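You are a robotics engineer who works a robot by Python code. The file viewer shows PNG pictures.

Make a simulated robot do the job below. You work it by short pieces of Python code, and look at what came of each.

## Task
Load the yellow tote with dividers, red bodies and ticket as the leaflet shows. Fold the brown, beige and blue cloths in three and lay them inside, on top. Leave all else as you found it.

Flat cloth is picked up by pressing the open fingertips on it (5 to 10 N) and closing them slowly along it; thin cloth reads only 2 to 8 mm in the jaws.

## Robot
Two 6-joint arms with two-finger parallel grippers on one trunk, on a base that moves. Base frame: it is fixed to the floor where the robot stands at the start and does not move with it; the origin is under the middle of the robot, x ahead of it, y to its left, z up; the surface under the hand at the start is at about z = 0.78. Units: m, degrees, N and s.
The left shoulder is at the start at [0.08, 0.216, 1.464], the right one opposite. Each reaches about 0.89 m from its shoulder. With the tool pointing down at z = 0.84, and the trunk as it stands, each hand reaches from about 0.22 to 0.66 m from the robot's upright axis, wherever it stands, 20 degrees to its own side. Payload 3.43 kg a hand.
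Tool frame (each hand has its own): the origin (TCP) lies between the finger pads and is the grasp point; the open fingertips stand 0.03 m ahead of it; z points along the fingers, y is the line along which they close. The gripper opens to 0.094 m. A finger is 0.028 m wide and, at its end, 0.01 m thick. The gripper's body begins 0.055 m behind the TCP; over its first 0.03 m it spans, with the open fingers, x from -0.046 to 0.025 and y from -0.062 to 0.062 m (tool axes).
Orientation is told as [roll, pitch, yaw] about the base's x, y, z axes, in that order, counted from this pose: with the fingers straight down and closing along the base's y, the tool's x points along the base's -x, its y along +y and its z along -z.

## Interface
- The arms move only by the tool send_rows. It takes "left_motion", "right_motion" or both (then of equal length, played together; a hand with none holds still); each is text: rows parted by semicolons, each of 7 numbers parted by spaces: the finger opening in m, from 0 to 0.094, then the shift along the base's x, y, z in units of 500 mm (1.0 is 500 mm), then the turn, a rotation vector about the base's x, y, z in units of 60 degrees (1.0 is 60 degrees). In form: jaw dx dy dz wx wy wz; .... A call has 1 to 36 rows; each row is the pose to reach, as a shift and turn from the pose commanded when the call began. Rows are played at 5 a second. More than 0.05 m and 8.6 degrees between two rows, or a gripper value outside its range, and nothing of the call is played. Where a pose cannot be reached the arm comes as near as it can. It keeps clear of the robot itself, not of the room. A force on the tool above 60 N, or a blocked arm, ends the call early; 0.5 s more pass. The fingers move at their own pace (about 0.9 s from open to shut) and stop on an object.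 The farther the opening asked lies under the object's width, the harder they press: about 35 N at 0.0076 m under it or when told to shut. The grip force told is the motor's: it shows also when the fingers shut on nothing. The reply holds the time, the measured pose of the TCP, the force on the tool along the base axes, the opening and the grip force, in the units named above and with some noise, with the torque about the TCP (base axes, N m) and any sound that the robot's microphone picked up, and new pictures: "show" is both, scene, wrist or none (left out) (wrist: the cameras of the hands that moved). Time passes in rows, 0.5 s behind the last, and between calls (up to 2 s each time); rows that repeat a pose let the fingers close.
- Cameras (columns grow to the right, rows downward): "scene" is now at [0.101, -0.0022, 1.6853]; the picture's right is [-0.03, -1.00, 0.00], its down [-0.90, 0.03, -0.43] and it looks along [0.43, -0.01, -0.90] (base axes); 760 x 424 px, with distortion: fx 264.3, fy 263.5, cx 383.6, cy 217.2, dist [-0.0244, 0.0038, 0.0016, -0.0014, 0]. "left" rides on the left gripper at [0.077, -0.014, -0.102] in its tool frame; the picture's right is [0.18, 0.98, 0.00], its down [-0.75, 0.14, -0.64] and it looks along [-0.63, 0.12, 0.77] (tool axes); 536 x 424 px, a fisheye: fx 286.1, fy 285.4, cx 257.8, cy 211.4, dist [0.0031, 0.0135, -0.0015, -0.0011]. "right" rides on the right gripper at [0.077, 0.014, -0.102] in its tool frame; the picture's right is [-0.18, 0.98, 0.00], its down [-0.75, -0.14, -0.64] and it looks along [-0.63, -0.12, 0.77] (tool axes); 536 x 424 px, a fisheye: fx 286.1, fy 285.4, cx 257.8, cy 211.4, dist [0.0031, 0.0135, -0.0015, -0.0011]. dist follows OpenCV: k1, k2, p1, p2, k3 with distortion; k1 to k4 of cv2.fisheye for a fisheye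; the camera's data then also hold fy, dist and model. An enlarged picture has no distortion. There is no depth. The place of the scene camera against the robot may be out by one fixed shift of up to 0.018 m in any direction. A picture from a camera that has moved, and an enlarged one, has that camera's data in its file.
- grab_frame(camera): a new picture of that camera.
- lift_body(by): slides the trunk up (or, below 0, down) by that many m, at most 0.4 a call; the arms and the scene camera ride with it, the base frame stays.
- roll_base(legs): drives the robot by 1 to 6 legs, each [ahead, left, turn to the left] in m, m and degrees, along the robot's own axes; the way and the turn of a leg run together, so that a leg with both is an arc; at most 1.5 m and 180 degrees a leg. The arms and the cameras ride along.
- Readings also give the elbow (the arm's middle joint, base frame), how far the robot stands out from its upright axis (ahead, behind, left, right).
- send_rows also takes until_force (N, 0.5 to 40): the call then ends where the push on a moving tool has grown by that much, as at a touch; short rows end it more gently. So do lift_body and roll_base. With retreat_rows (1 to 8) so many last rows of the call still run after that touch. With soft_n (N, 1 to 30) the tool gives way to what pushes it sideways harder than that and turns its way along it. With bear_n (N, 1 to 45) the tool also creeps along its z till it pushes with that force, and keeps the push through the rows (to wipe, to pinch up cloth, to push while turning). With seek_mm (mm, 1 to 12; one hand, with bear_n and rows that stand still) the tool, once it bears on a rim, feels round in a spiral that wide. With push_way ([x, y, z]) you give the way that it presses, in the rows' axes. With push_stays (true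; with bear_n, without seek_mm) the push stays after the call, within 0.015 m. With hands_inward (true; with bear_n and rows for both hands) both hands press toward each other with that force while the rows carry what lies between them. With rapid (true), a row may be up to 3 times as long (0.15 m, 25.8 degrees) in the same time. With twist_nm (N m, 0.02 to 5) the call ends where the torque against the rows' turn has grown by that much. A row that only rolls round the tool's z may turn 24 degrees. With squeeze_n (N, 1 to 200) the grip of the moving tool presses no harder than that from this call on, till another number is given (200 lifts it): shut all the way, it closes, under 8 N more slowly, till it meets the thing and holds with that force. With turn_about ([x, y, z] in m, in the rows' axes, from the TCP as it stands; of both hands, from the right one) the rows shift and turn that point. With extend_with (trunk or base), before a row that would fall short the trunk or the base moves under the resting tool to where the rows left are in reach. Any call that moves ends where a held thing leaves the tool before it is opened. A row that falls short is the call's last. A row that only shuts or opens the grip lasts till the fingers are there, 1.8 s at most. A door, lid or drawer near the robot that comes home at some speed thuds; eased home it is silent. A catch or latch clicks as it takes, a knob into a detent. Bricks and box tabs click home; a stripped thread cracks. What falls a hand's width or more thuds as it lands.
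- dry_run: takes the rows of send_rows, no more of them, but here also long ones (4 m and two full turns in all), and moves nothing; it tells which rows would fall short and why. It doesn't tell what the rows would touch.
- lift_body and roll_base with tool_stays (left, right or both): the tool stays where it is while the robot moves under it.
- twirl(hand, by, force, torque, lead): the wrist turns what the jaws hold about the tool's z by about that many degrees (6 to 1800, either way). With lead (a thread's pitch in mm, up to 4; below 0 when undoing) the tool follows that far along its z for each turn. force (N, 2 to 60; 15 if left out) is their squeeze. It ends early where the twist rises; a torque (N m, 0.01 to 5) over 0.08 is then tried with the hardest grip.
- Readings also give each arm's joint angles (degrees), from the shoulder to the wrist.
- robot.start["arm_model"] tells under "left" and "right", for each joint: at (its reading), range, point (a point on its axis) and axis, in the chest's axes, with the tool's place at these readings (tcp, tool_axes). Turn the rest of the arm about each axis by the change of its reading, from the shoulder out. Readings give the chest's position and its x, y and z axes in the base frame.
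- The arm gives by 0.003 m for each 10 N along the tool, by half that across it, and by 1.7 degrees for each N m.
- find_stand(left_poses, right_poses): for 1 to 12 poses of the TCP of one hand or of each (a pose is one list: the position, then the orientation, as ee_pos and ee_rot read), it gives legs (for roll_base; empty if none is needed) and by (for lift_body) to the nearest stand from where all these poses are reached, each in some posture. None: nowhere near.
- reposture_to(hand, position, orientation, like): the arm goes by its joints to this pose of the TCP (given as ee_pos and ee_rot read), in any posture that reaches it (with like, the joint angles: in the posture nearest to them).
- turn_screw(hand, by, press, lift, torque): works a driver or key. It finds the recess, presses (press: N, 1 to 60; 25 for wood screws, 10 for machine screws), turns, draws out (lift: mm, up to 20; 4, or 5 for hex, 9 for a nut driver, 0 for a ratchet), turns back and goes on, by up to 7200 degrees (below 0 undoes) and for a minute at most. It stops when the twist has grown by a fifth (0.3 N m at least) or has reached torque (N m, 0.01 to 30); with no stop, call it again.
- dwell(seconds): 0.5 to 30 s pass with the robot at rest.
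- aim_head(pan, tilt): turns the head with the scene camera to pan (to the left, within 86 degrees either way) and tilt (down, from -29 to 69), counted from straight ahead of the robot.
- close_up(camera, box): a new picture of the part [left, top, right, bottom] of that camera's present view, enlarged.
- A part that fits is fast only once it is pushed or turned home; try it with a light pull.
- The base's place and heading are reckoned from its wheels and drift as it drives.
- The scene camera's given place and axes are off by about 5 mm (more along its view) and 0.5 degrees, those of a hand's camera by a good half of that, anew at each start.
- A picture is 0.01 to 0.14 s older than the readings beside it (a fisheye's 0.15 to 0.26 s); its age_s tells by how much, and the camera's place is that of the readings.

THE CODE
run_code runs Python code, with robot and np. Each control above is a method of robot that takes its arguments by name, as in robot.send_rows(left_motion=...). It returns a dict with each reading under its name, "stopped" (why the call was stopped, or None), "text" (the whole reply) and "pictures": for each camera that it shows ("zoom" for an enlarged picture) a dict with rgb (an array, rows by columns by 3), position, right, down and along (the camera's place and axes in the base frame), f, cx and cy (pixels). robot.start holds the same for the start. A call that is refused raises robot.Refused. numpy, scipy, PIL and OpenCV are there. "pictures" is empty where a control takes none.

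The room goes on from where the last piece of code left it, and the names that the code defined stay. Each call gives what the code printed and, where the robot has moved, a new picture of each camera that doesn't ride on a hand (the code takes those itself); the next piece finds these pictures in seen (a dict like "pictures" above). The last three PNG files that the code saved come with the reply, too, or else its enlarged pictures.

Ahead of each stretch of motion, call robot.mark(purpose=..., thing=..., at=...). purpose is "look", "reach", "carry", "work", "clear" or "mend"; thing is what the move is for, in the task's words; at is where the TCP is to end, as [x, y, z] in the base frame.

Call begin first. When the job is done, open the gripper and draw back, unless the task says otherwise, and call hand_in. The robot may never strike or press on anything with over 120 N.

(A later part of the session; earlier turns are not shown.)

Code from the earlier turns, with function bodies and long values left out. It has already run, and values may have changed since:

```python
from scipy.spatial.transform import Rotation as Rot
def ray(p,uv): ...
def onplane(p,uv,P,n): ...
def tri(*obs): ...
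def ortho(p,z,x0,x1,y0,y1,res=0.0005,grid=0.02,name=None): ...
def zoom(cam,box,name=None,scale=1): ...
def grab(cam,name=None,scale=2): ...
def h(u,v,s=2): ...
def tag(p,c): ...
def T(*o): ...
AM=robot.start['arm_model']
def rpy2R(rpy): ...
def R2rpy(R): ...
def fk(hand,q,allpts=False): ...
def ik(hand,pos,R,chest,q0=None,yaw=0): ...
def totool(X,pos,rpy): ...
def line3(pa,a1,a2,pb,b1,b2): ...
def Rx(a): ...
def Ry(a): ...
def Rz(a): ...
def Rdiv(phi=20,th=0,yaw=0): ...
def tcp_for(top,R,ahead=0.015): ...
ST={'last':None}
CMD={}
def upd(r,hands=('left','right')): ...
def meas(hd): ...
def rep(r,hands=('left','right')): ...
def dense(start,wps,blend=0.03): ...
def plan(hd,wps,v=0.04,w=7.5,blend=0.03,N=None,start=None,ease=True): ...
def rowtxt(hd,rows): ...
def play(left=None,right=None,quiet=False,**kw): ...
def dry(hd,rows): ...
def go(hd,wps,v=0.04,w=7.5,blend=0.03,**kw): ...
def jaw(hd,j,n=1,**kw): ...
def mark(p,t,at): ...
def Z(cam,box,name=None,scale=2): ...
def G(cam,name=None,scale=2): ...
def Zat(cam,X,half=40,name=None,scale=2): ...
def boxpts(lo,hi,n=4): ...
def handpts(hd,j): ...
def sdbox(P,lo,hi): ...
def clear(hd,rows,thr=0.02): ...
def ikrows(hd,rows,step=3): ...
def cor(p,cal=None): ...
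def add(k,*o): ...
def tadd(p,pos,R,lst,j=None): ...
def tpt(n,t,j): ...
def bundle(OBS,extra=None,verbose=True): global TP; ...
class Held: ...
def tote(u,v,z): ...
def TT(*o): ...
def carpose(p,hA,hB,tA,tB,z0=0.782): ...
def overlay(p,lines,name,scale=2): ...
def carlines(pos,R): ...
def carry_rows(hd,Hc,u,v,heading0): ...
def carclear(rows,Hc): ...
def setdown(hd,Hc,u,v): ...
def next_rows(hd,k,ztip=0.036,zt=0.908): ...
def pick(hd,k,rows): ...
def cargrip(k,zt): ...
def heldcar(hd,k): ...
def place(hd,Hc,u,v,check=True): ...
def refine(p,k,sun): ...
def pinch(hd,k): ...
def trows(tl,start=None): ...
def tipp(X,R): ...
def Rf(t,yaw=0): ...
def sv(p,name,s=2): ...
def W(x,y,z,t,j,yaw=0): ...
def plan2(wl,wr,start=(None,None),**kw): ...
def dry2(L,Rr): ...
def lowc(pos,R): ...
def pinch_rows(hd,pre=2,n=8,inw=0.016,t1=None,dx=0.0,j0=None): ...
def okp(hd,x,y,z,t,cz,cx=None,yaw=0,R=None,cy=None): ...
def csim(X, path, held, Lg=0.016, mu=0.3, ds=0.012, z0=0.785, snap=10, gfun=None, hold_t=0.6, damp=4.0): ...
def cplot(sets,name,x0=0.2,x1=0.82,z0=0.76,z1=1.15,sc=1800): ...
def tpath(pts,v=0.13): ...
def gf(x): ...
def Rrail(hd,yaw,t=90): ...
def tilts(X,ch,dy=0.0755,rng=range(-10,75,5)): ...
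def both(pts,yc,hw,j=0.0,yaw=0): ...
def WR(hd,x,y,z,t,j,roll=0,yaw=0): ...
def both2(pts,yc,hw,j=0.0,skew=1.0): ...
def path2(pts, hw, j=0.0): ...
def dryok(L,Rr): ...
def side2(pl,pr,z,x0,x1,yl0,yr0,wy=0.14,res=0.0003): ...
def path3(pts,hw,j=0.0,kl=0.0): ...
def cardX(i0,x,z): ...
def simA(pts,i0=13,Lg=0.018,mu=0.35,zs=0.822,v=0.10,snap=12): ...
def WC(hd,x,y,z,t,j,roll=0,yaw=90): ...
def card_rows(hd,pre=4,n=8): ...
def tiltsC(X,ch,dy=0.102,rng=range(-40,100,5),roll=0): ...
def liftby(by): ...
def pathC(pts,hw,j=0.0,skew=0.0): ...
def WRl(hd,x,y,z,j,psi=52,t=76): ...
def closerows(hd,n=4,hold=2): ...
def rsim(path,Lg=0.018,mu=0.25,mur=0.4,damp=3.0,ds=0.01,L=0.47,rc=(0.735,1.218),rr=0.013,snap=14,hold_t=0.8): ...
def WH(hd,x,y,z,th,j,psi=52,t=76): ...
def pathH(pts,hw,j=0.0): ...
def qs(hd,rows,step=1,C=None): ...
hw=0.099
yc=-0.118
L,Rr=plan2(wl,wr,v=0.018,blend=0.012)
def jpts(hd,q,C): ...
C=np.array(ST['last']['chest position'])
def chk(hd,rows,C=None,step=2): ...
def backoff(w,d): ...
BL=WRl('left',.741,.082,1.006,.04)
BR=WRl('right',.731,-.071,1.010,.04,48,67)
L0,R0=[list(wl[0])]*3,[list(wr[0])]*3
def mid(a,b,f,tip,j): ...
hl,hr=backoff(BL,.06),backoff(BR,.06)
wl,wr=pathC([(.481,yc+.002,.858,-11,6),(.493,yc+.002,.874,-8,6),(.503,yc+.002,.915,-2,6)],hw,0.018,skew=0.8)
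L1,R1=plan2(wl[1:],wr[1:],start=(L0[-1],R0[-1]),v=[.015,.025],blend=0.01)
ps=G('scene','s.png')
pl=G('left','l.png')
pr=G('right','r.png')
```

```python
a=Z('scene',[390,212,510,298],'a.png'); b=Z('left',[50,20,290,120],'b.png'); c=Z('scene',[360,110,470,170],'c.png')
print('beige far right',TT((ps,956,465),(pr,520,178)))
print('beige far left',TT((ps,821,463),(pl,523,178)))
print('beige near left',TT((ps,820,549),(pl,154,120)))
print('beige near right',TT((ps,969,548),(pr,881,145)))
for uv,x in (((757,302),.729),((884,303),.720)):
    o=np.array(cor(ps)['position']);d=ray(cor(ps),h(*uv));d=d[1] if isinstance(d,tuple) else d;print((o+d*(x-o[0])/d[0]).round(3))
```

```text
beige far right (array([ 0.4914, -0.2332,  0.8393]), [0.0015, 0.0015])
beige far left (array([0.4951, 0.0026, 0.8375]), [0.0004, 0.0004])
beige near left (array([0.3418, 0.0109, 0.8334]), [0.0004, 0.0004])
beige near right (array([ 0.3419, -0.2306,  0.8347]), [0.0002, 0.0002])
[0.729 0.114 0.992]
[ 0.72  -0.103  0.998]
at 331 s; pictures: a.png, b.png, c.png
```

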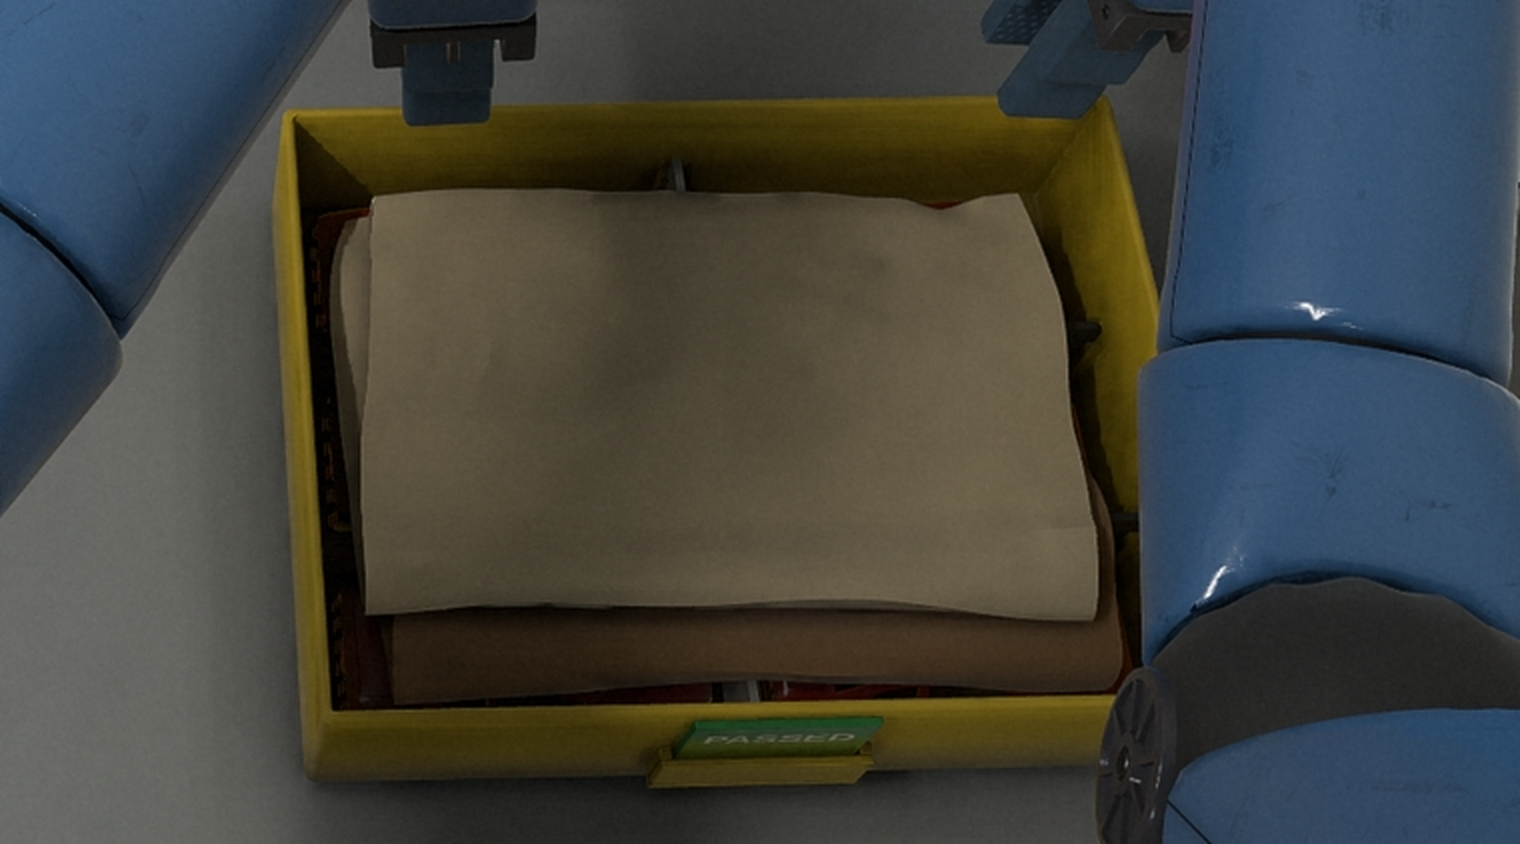

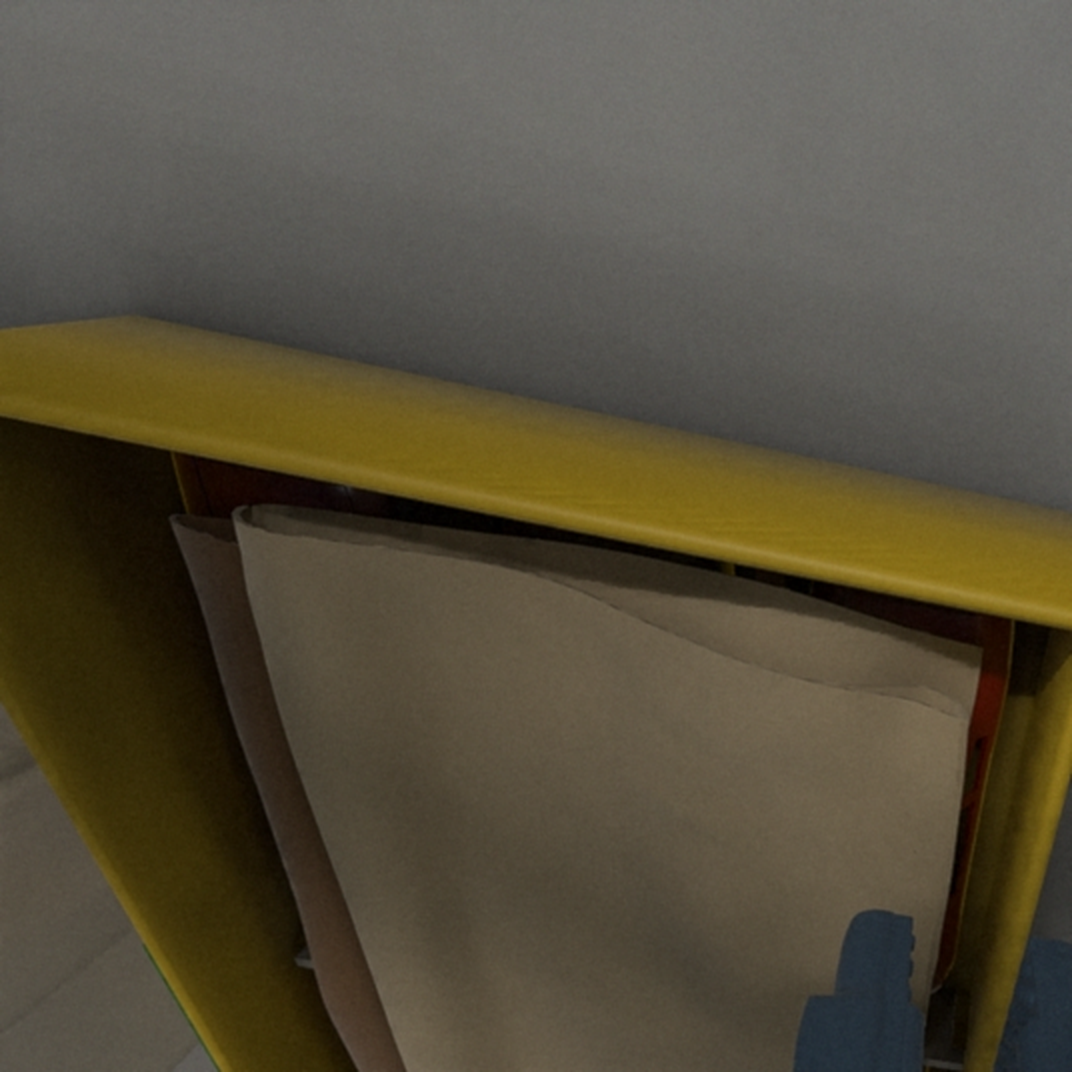

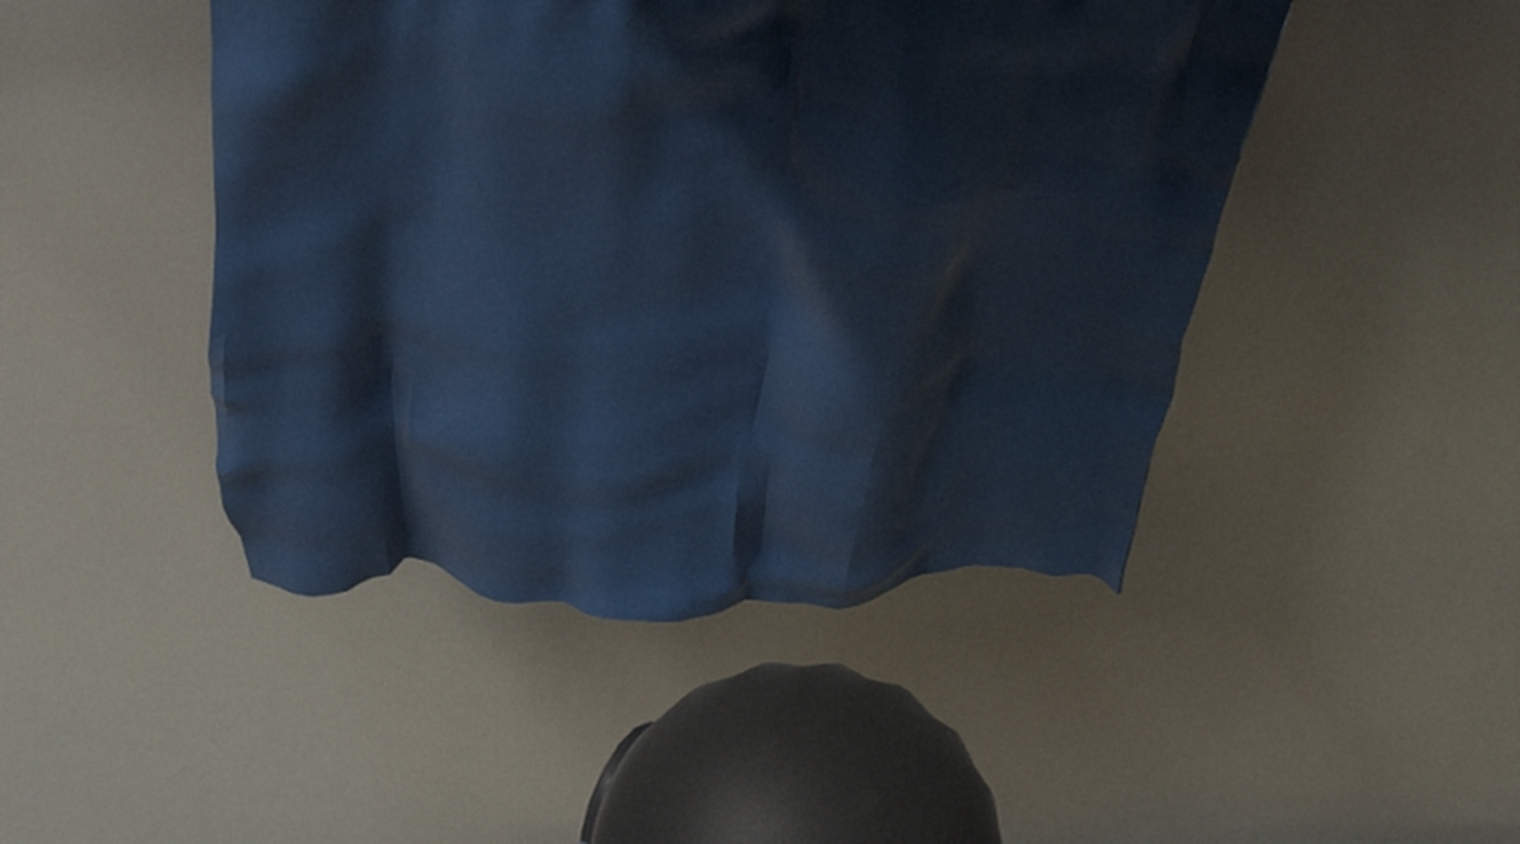

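```python
hl,hr=backoff(BL,.062),backoff(BR,.058)
L1,R1=plan2([mid(CMD['left'],hl,.55,(.60,.085,.99),.04),hl],[mid(CMD['right'],hr,.55,(.60,-.135,.995),.04),hr],v=[.04,.035],blend=0.04)
chk('right',R1,step=3)
if dryok(L1,R1):
    mark('reach','blue cloth',BL[0]); r=play(left=L1,right=R1)
    ps=G('scene','s.png'); pl=G('left','l.png'); pr=G('right','r.png')
```

```text
1 [14, 22, 79, 9, -104, -101] 0.0 elb [ 0.207 -0.165  1.128] wr [ 0.515 -0.244  1.154] cam [ 0.512 -0.304  1.04 ] tip [ 0.513 -0.207  0.922]
4 [16, 25, 78, 26, -100, -88] 0.0 elb [ 0.219 -0.174  1.137] wr [ 0.525 -0.262  1.173] cam [ 0.527 -0.288  1.047] tip [ 0.562 -0.166  0.962]
7 [17, 26, 75, 42, -89, -79] 0.0 elb [ 0.227 -0.179  1.142] wr [ 0.532 -0.272  1.169] cam [ 0.548 -0.263  1.042] tip [ 0.615 -0.132  0.999]
10 [17, 29, 66, 58, -73, -77] 0.0 elb [ 0.239 -0.183  1.15 ] wr [ 0.544 -0.275  1.138] cam [ 0.58  -0.237  1.021] tip [ 0.673 -0.116  1.024]
12 [16, 30, 61, 64, -67, -78] 0.0 elb [ 0.245 -0.182  1.154] wr [ 0.551 -0.271  1.125] cam [ 0.594 -0.223  1.013] tip [ 0.695 -0.111  1.033]
12 every row is in reach
t 333.5 stopped: None | base [-0.041, 0.0919, -0.2] chest z 1.4498
  left [0.6863, 0.153, 1.0237] [-0.6, -76.2, -51.2] F [2.1, -1.7, 1.0] T [0.19, -0.13, -0.31] w 0.0383 0.1 q [0.5, 29.7, 0.0, 52.3, 78.7, -51.3, -89.1]
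  right [0.6765, -0.1319, 1.0388] [0.0, -66.9, 48.2] F [-2.5, 1.7, -5.1] T [0.27, -0.59, -0.43] w 0.0389 0.1 q [16.0, 30.3, 0.0, 59.8, 64.7, -66.8, -79.3]
  > left joints allow a turn about the tool's z of: [80.0, -260.0]
  > right joints allow a turn about the tool's z of: [250.0, -90.0]
  > stops so far: 1
at 333 s; pictures: scene, s.png, l.png, r.png
```

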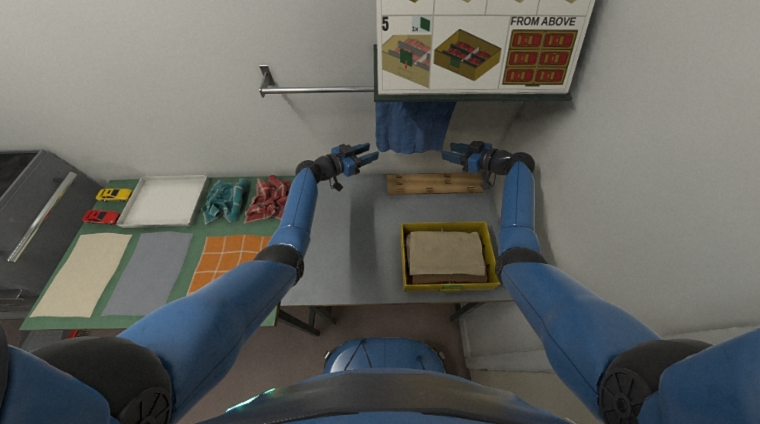

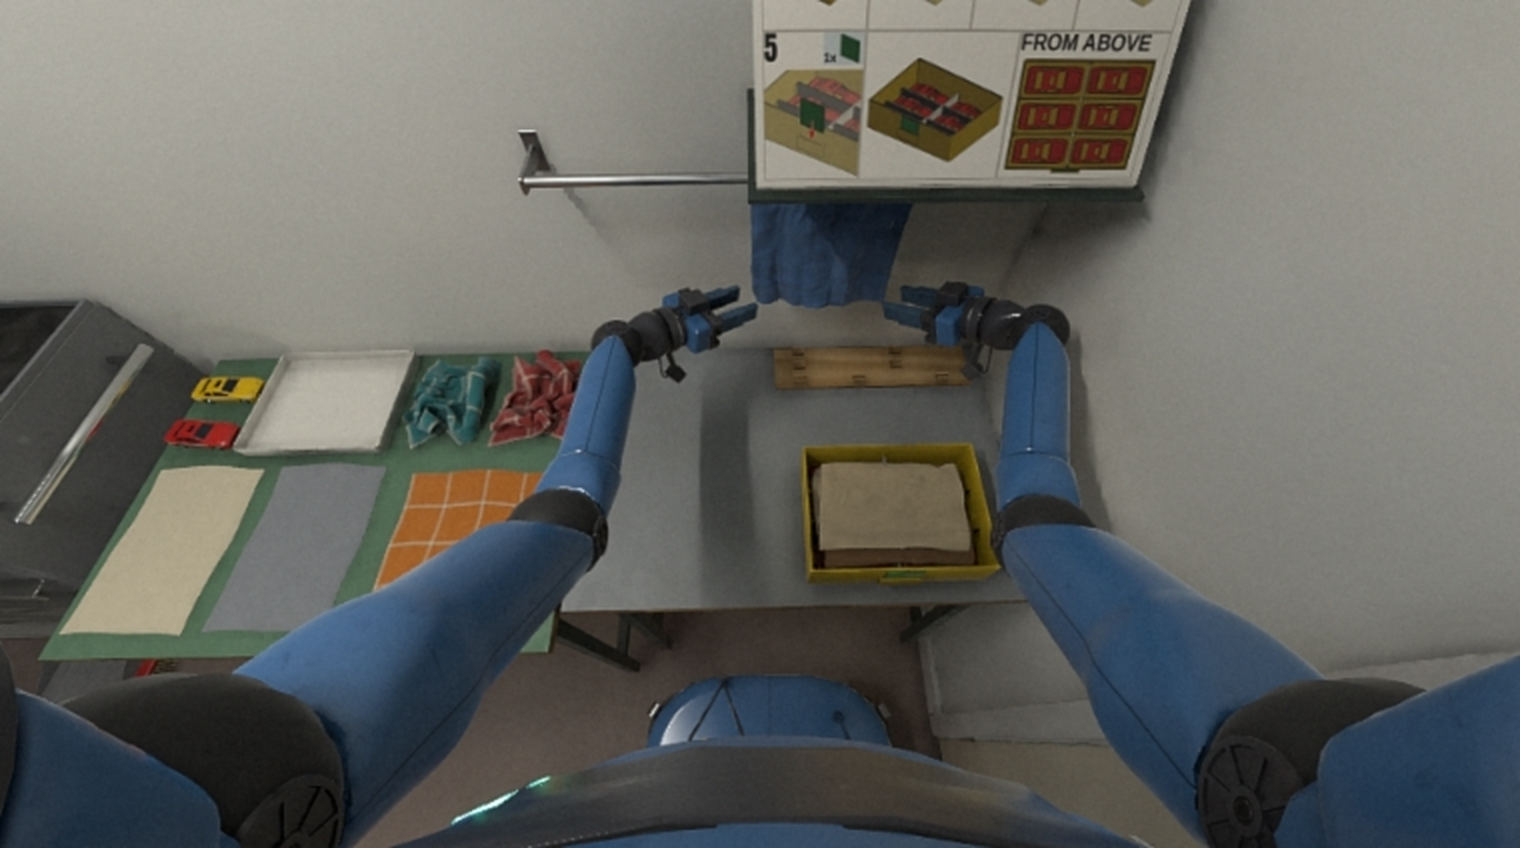

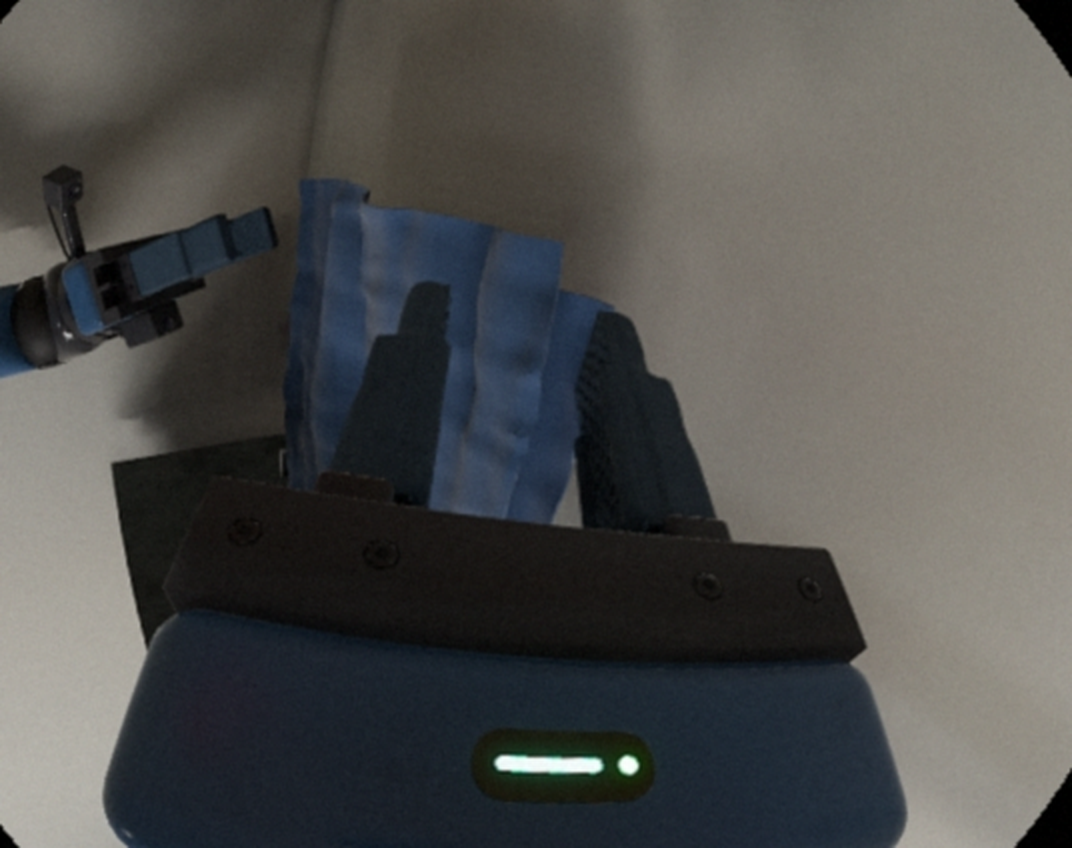

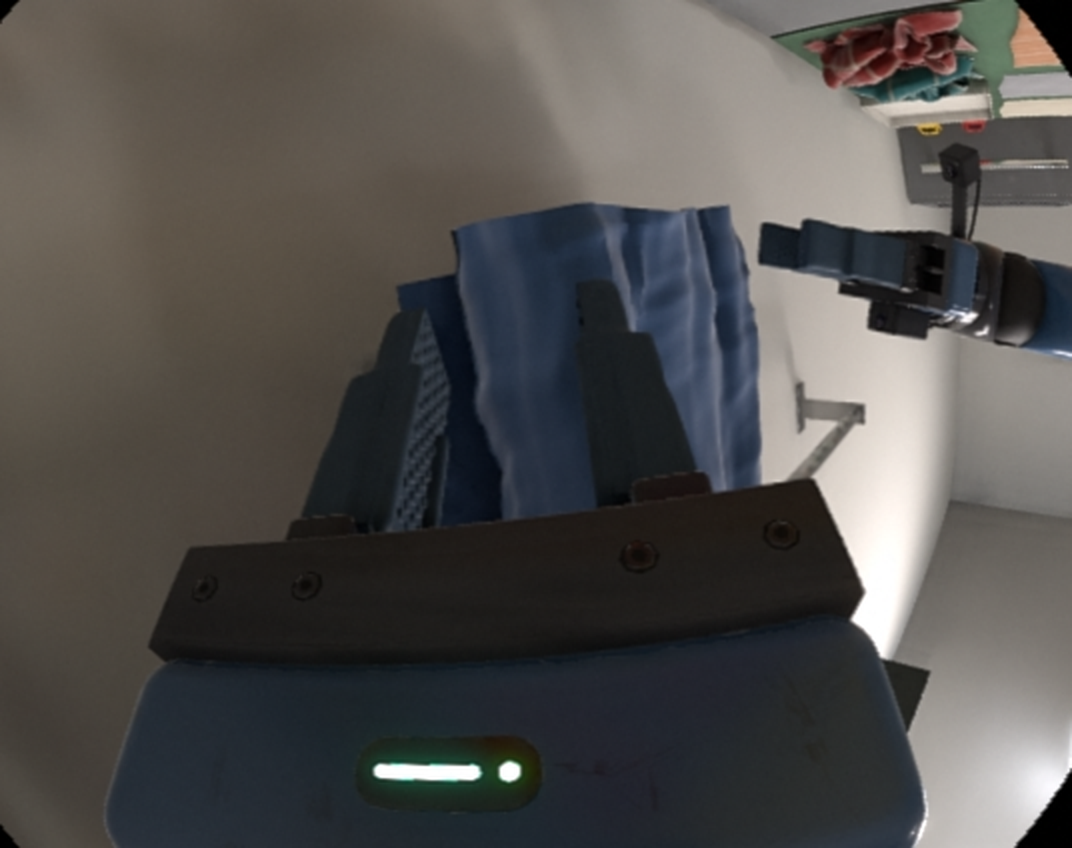

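```python
a=Z('left',[130,60,330,220],'a.png'); b=Z('right',[180,70,400,220],'b.png'); c=Z('scene',[355,120,465,170],'c.png')
```

```text
at 333 s; pictures: a.png, b.png, c.png
```

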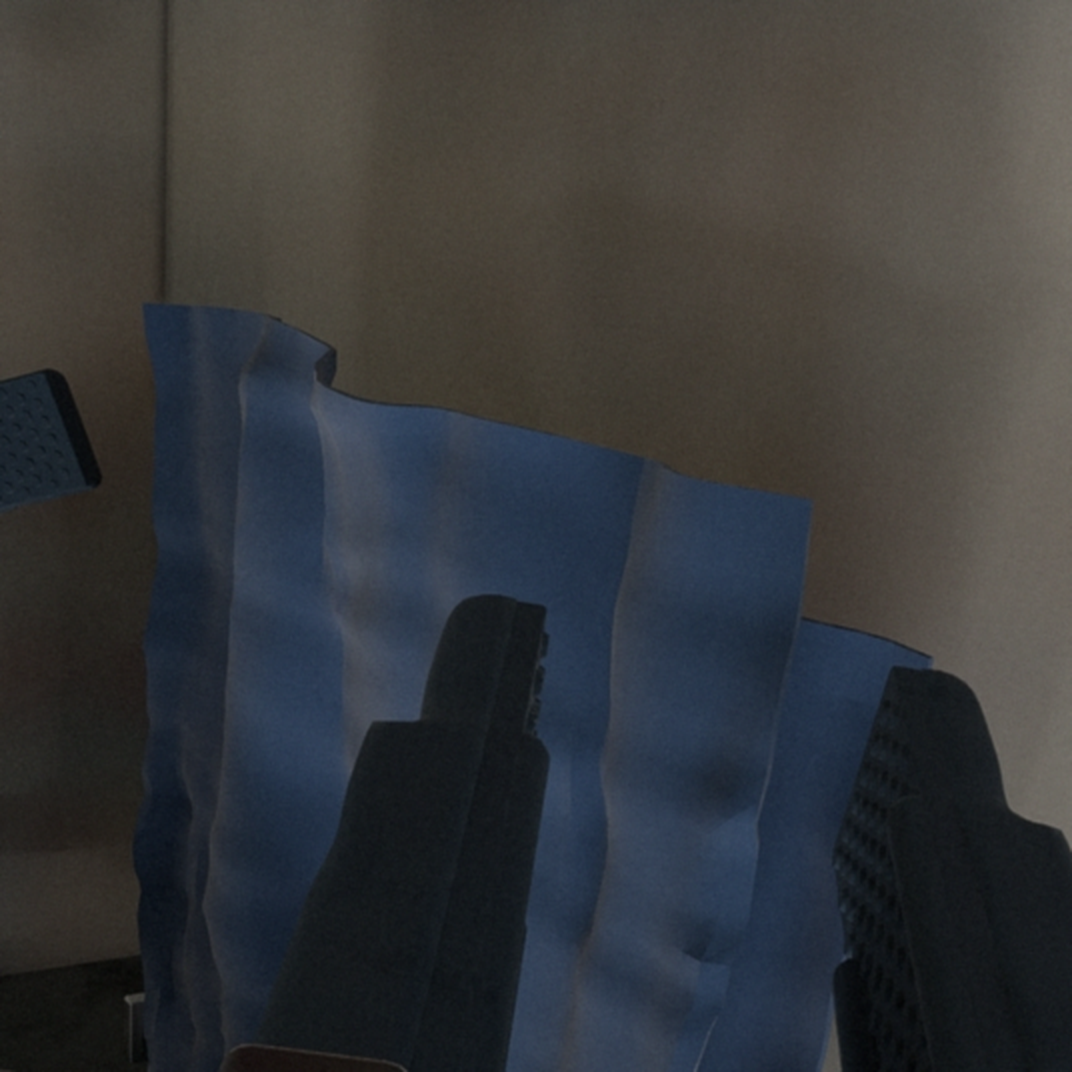

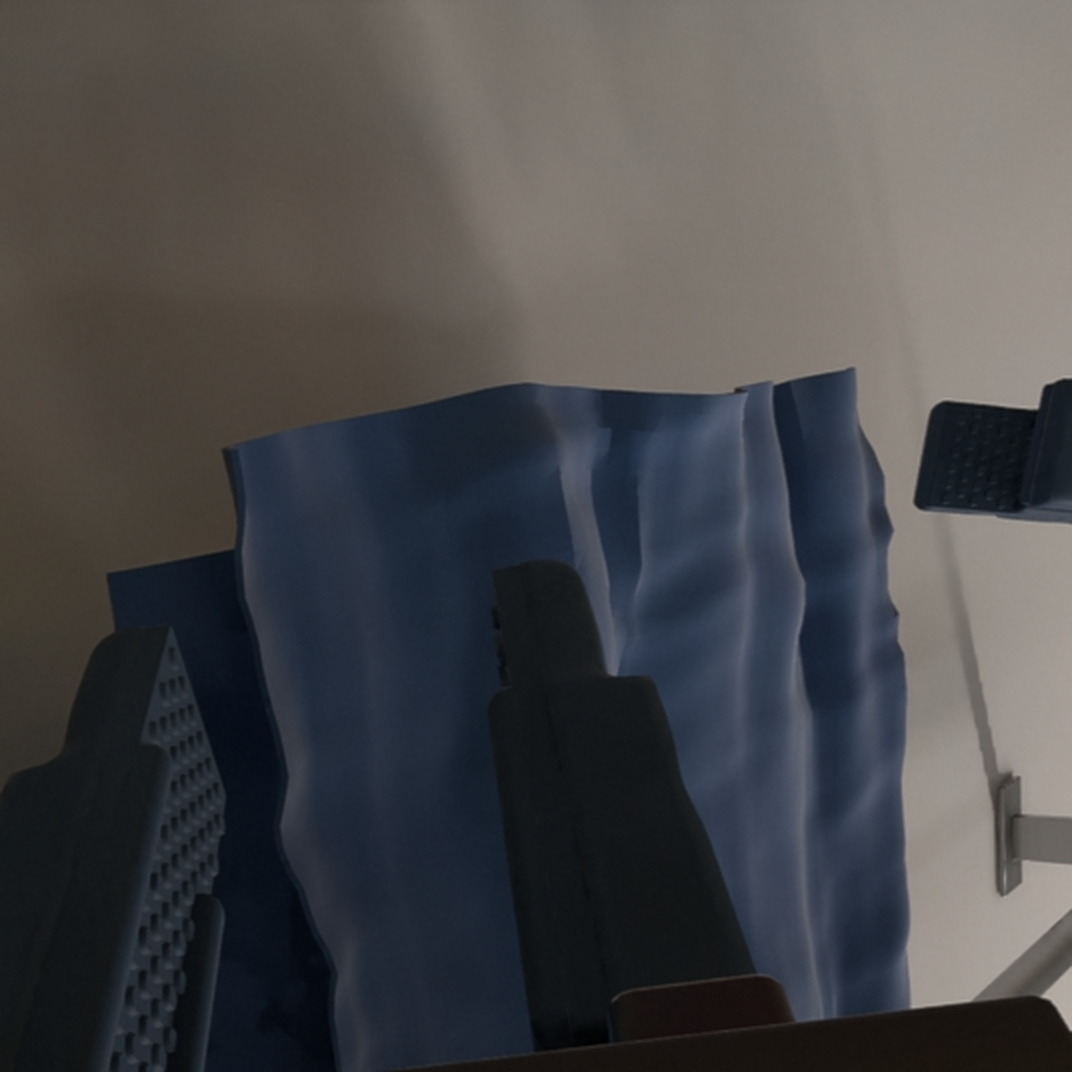

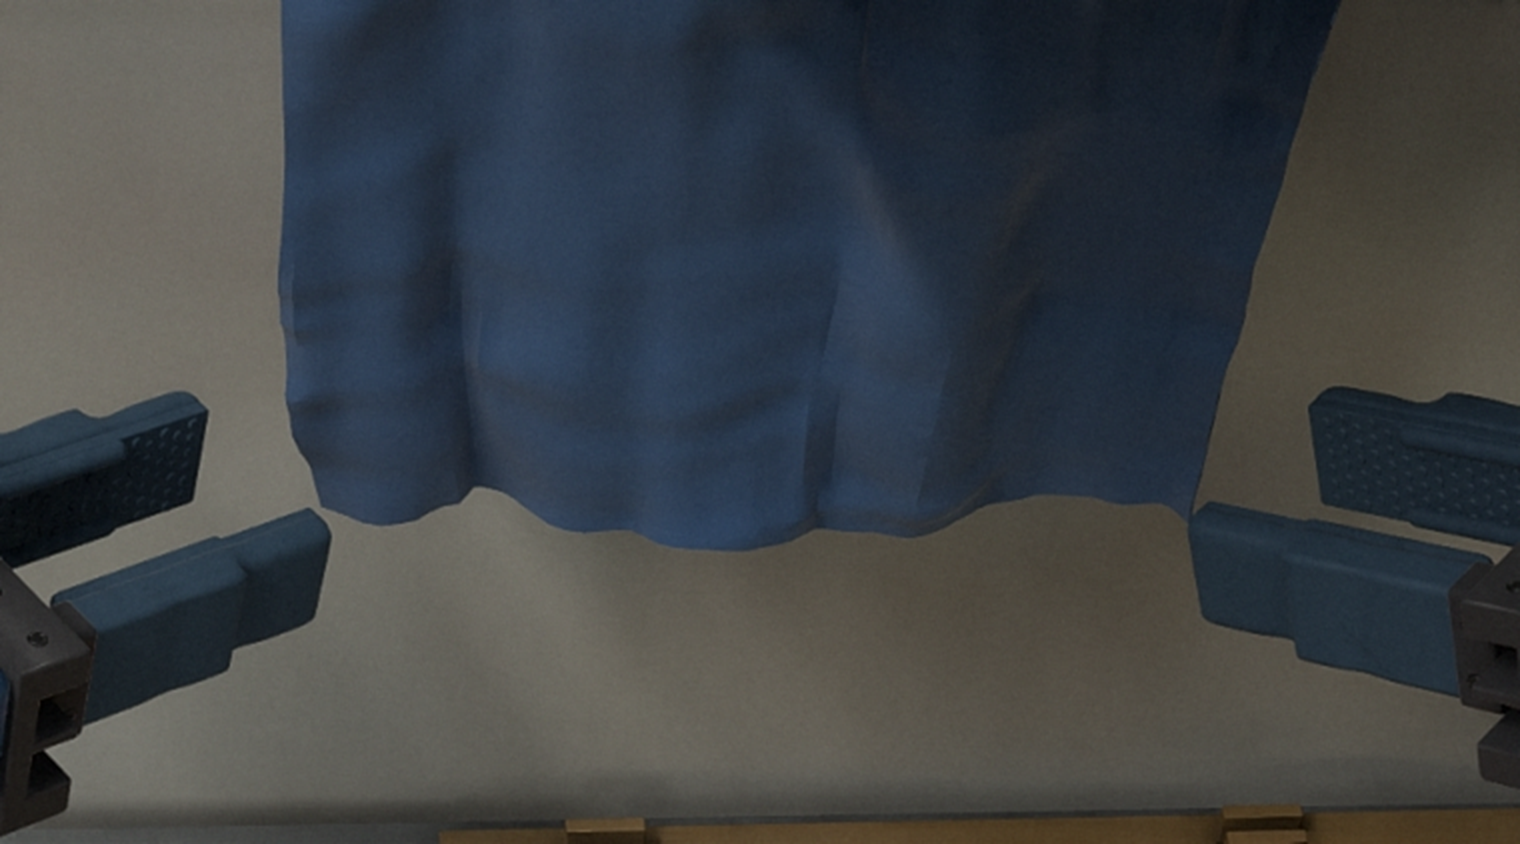

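```python
print('FL',TT((a,811,499),(b,855,368),(c,321,506)),TT((a,811,499),(b,855,368)))
print('FR',TT((a,143,303),(b,224,449),(c,1190,524)),TT((a,143,303),(b,224,449)))
def ony(p,u,v,y):
    o=np.array(cor(p)['position']);d=ray(cor(p),h(u,v));d=d[1] if isinstance(d,tuple) else d;return (o+d*(y-o[1])/d[1]).round(4)
for y in (0.105,0.113,0.12): print('BL',ony(a,932,657,y),'front edge up',ony(a,785,700,y),'back edge up',ony(a,840,940,y))
for y in (-0.094,-0.102,-0.11): print('BR',ony(b,107,574,y),'front edge up',ony(b,250,620,y))
for hd,w,s in (('left',BL,1),('right',BR,-1)):
    p,R,j=w;tip=p+R[:,2]*.03;yy=R[:,1]*np.sign(R[0,1]);op=tip+yy*.02;ye=.113 if s>0 else -.102
    k=(op[1]-ye)/R[1,2];print(hd,'tip',tip.round(4),'outer pad',op.round(4),'crosses edge y at',(op-R[:,2]*k).round(4),'depth',round(k,4))
```

```text
FL (array([0.7289, 0.1147, 0.9921]), [0.0019, 0.002, 0.0014]) (array([0.7292, 0.1164, 0.9922]), [0.0017, 0.0017])
FR (array([ 0.7219, -0.1022,  0.9944]), [0.0019, 0.0005, 0.0022]) (array([ 0.7233, -0.1011,  0.9951]), [0.0002, 0.0002])
BL [0.7788 0.105  1.0168] front edge up [0.745  0.105  1.0227] back edge up [0.7739 0.105  1.0704]
BL [0.7681 0.113  1.014 ] front edge up [0.7363 0.113  1.0196] back edge up [0.7634 0.113  1.0644]
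BL [0.7587 0.12   1.0115] front edge up [0.7287 0.12   1.0168] back edge up [0.7543 0.12   1.0592]
BR [ 0.773 -0.094  1.01 ] front edge up [ 0.7341 -0.094   1.0204]
BR [ 0.7602 -0.102   1.0097] front edge up [ 0.7239 -0.102   1.0194]
BR [ 0.7474 -0.11    1.0094] front edge up [ 0.7137 -0.11    1.0184]
left tip [0.741 0.082 1.006] outer pad [0.7568 0.0943 1.006 ] crosses edge y at [0.7422 0.113  1.0119] depth 0.0244
right tip [ 0.731 -0.071  1.01 ] outer pad [ 0.7459 -0.0844  1.01  ] crosses edge y at [ 0.73   -0.102   1.0201] depth 0.0258
at 333 s; pictures: none, as the robot has not moved
```

```python
BL=WRl('left',.743,.083,1.007,.04); BR=WRl('right',.735,-.071,1.010,.04,48,67)
L1,R1=plan2([backoff(BL,.042),BL],[backoff(BR,.04),BR],v=.014,blend=0.01)
if dryok(L1,R1):
    mark('reach','blue cloth',BL[0]); r=play(left=L1,right=R1)
    ps=G('scene'); pl=G('left','l.png'); pr=G('right','r.png'); c=Z('scene',[355,120,465,170],'c.png')
```

```text
6 every row is in reach
t 335.2 stopped: None | base [-0.041, 0.0918, -0.2] chest z 1.4498
  left [0.7242, 0.1067, 1.0091] [-0.5, -76.1, -51.4] F [1.9, -1.7, 3.5] T [0.6, 0.29, -0.38] w 0.0383 0.2 q [-4.3, 49.9, 0.0, 11.0, 98.8, -46.2, -117.0]
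  right [0.7161, -0.0919, 1.0161] [0.1, -66.9, 48.2] F [-1.9, 0.7, -4.4] T [0.43, -0.4, -0.28] w 0.0389 0.0 q [10.9, 38.7, 0.0, 41.0, 69.1, -58.0, -87.9]
  > left joints allow a turn about the tool's z of: [60.0, -290.0]
  > right joints allow a turn about the tool's z of: [260.0, -80.0]
  > stops so far: 1
at 336 s; pictures: scene, l.png, r.png, c.png
```

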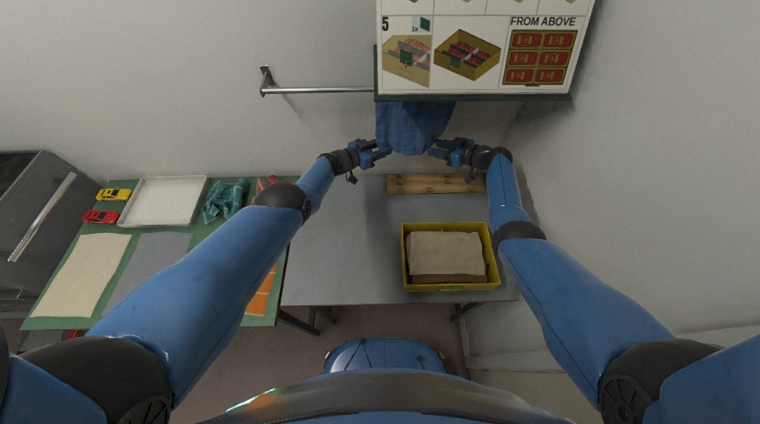

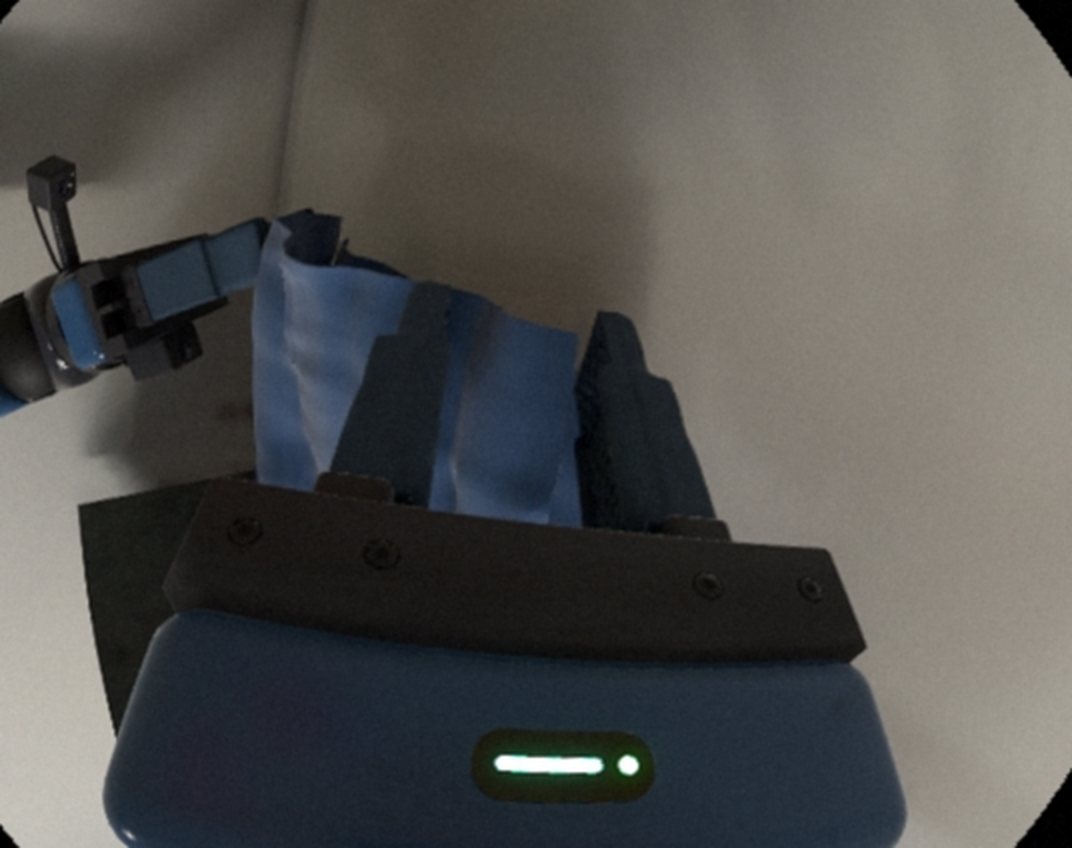

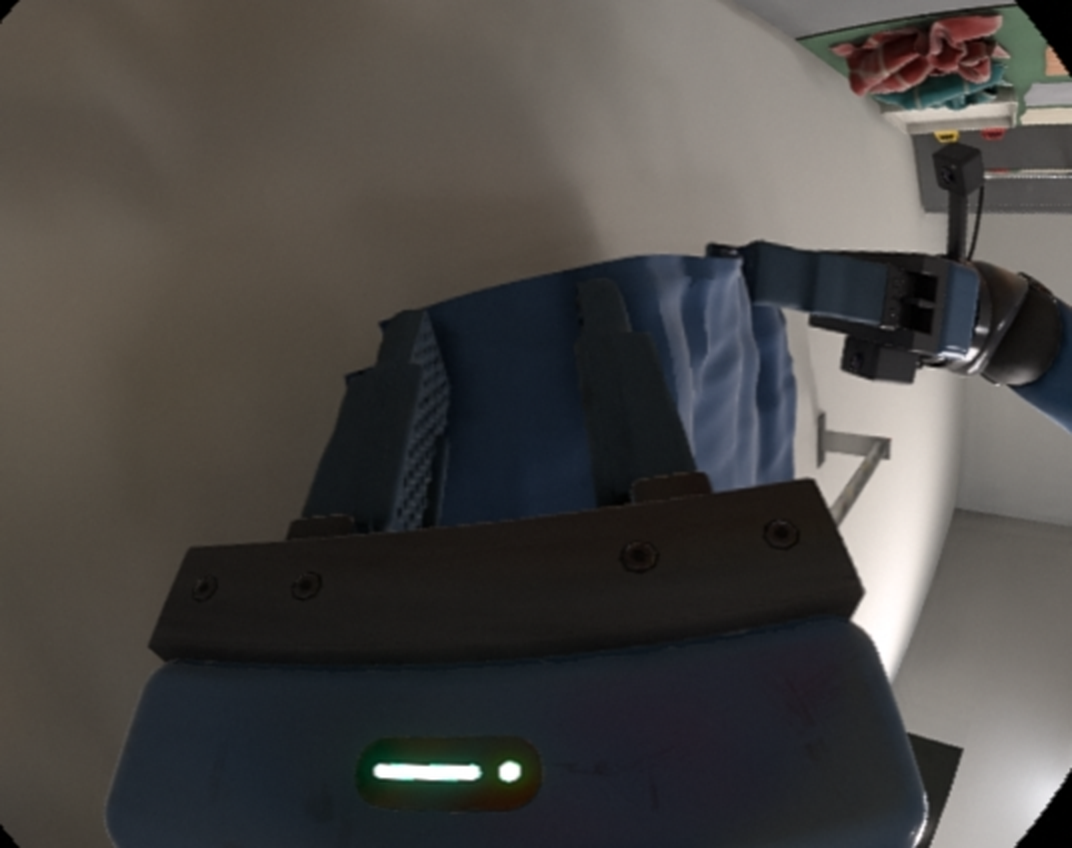

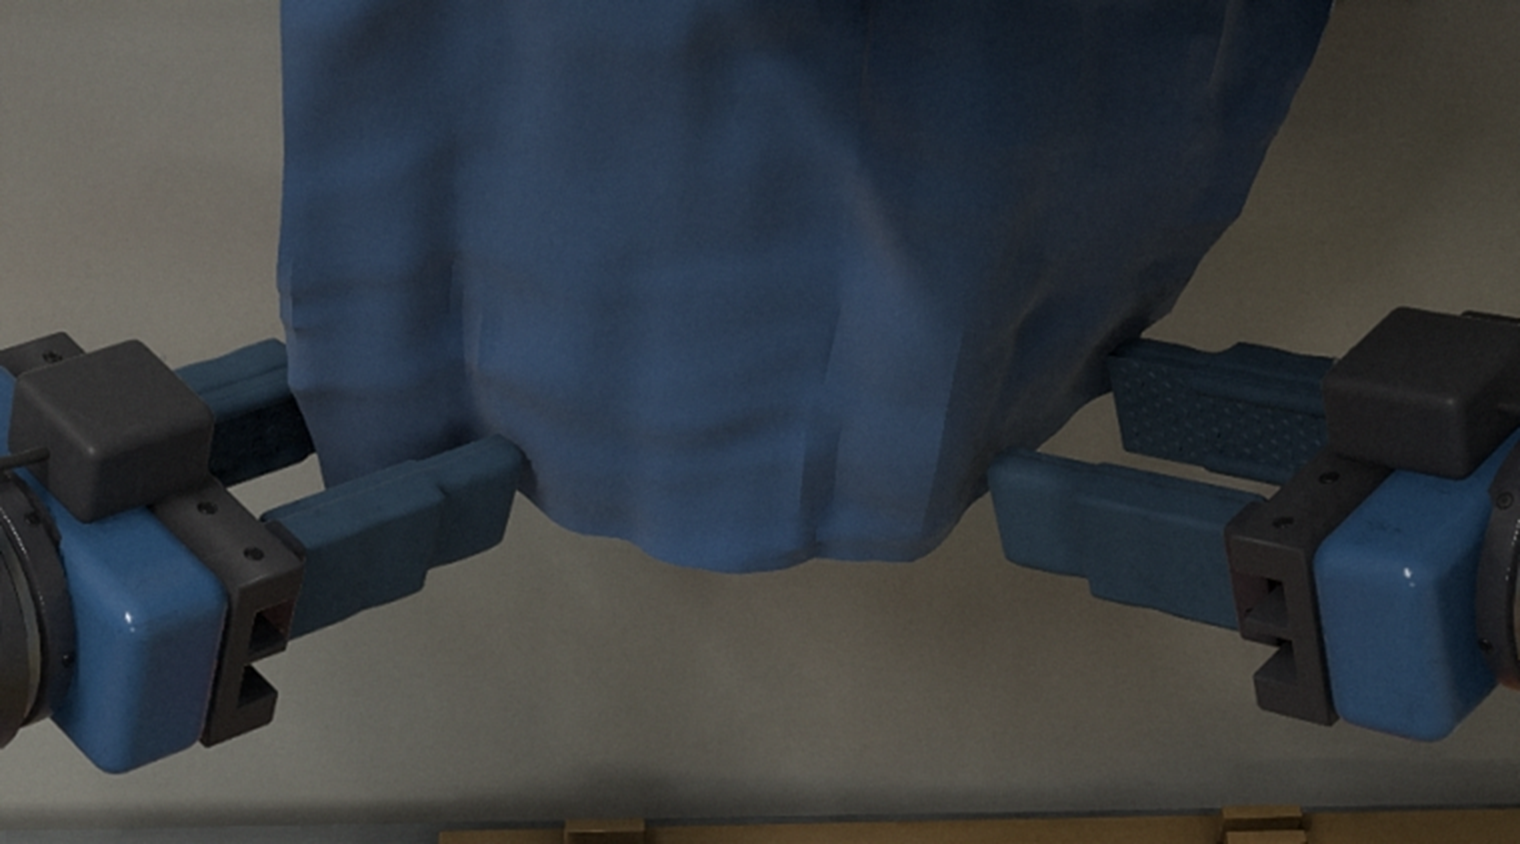

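```python
R1=plan('right',[WRl('right',.716,-.101,1.022,.04,48,67),WRl('right',.720,-.109,1.020,.04,48,67)],v=.014,blend=0.01)
L1=closerows('left')
mark('mend','blue cloth',R1[-1][0]); r=play(left=L1,right=R1,squeeze_n=30)
pl=G('left','l.png'); pr=G('right','r.png'); c=Z('scene',[355,120,465,170],'c.png')
```

```text
t 337.4 stopped: None | base [-0.041, 0.0919, -0.2] chest z 1.4498
  left [0.7243, 0.1066, 1.0093] [-0.4, -76.1, -51.5] F [1.9, -1.6, 1.7] T [0.36, 0.04, -0.38] w 0.0065 32.4 q [-4.3, 50.2, 0.0, 10.5, 98.9, -46.2, -117.3]
  right [0.7011, -0.13, 1.0264] [0.0, -66.9, 48.3] F [-1.0, 2.9, -3.1] T [0.06, -0.38, -0.56] w 0.0389 0.1 q [15.1, 36.3, 0.0, 47.3, 67.3, -63.3, -85.5]
  > left joints allow a turn about the tool's z of: [60.0, -290.0]
  > right joints allow a turn about the tool's z of: [250.0, -80.0]
  > stops so far: 1
at 338 s; pictures: scene, l.png, r.png, c.png
```

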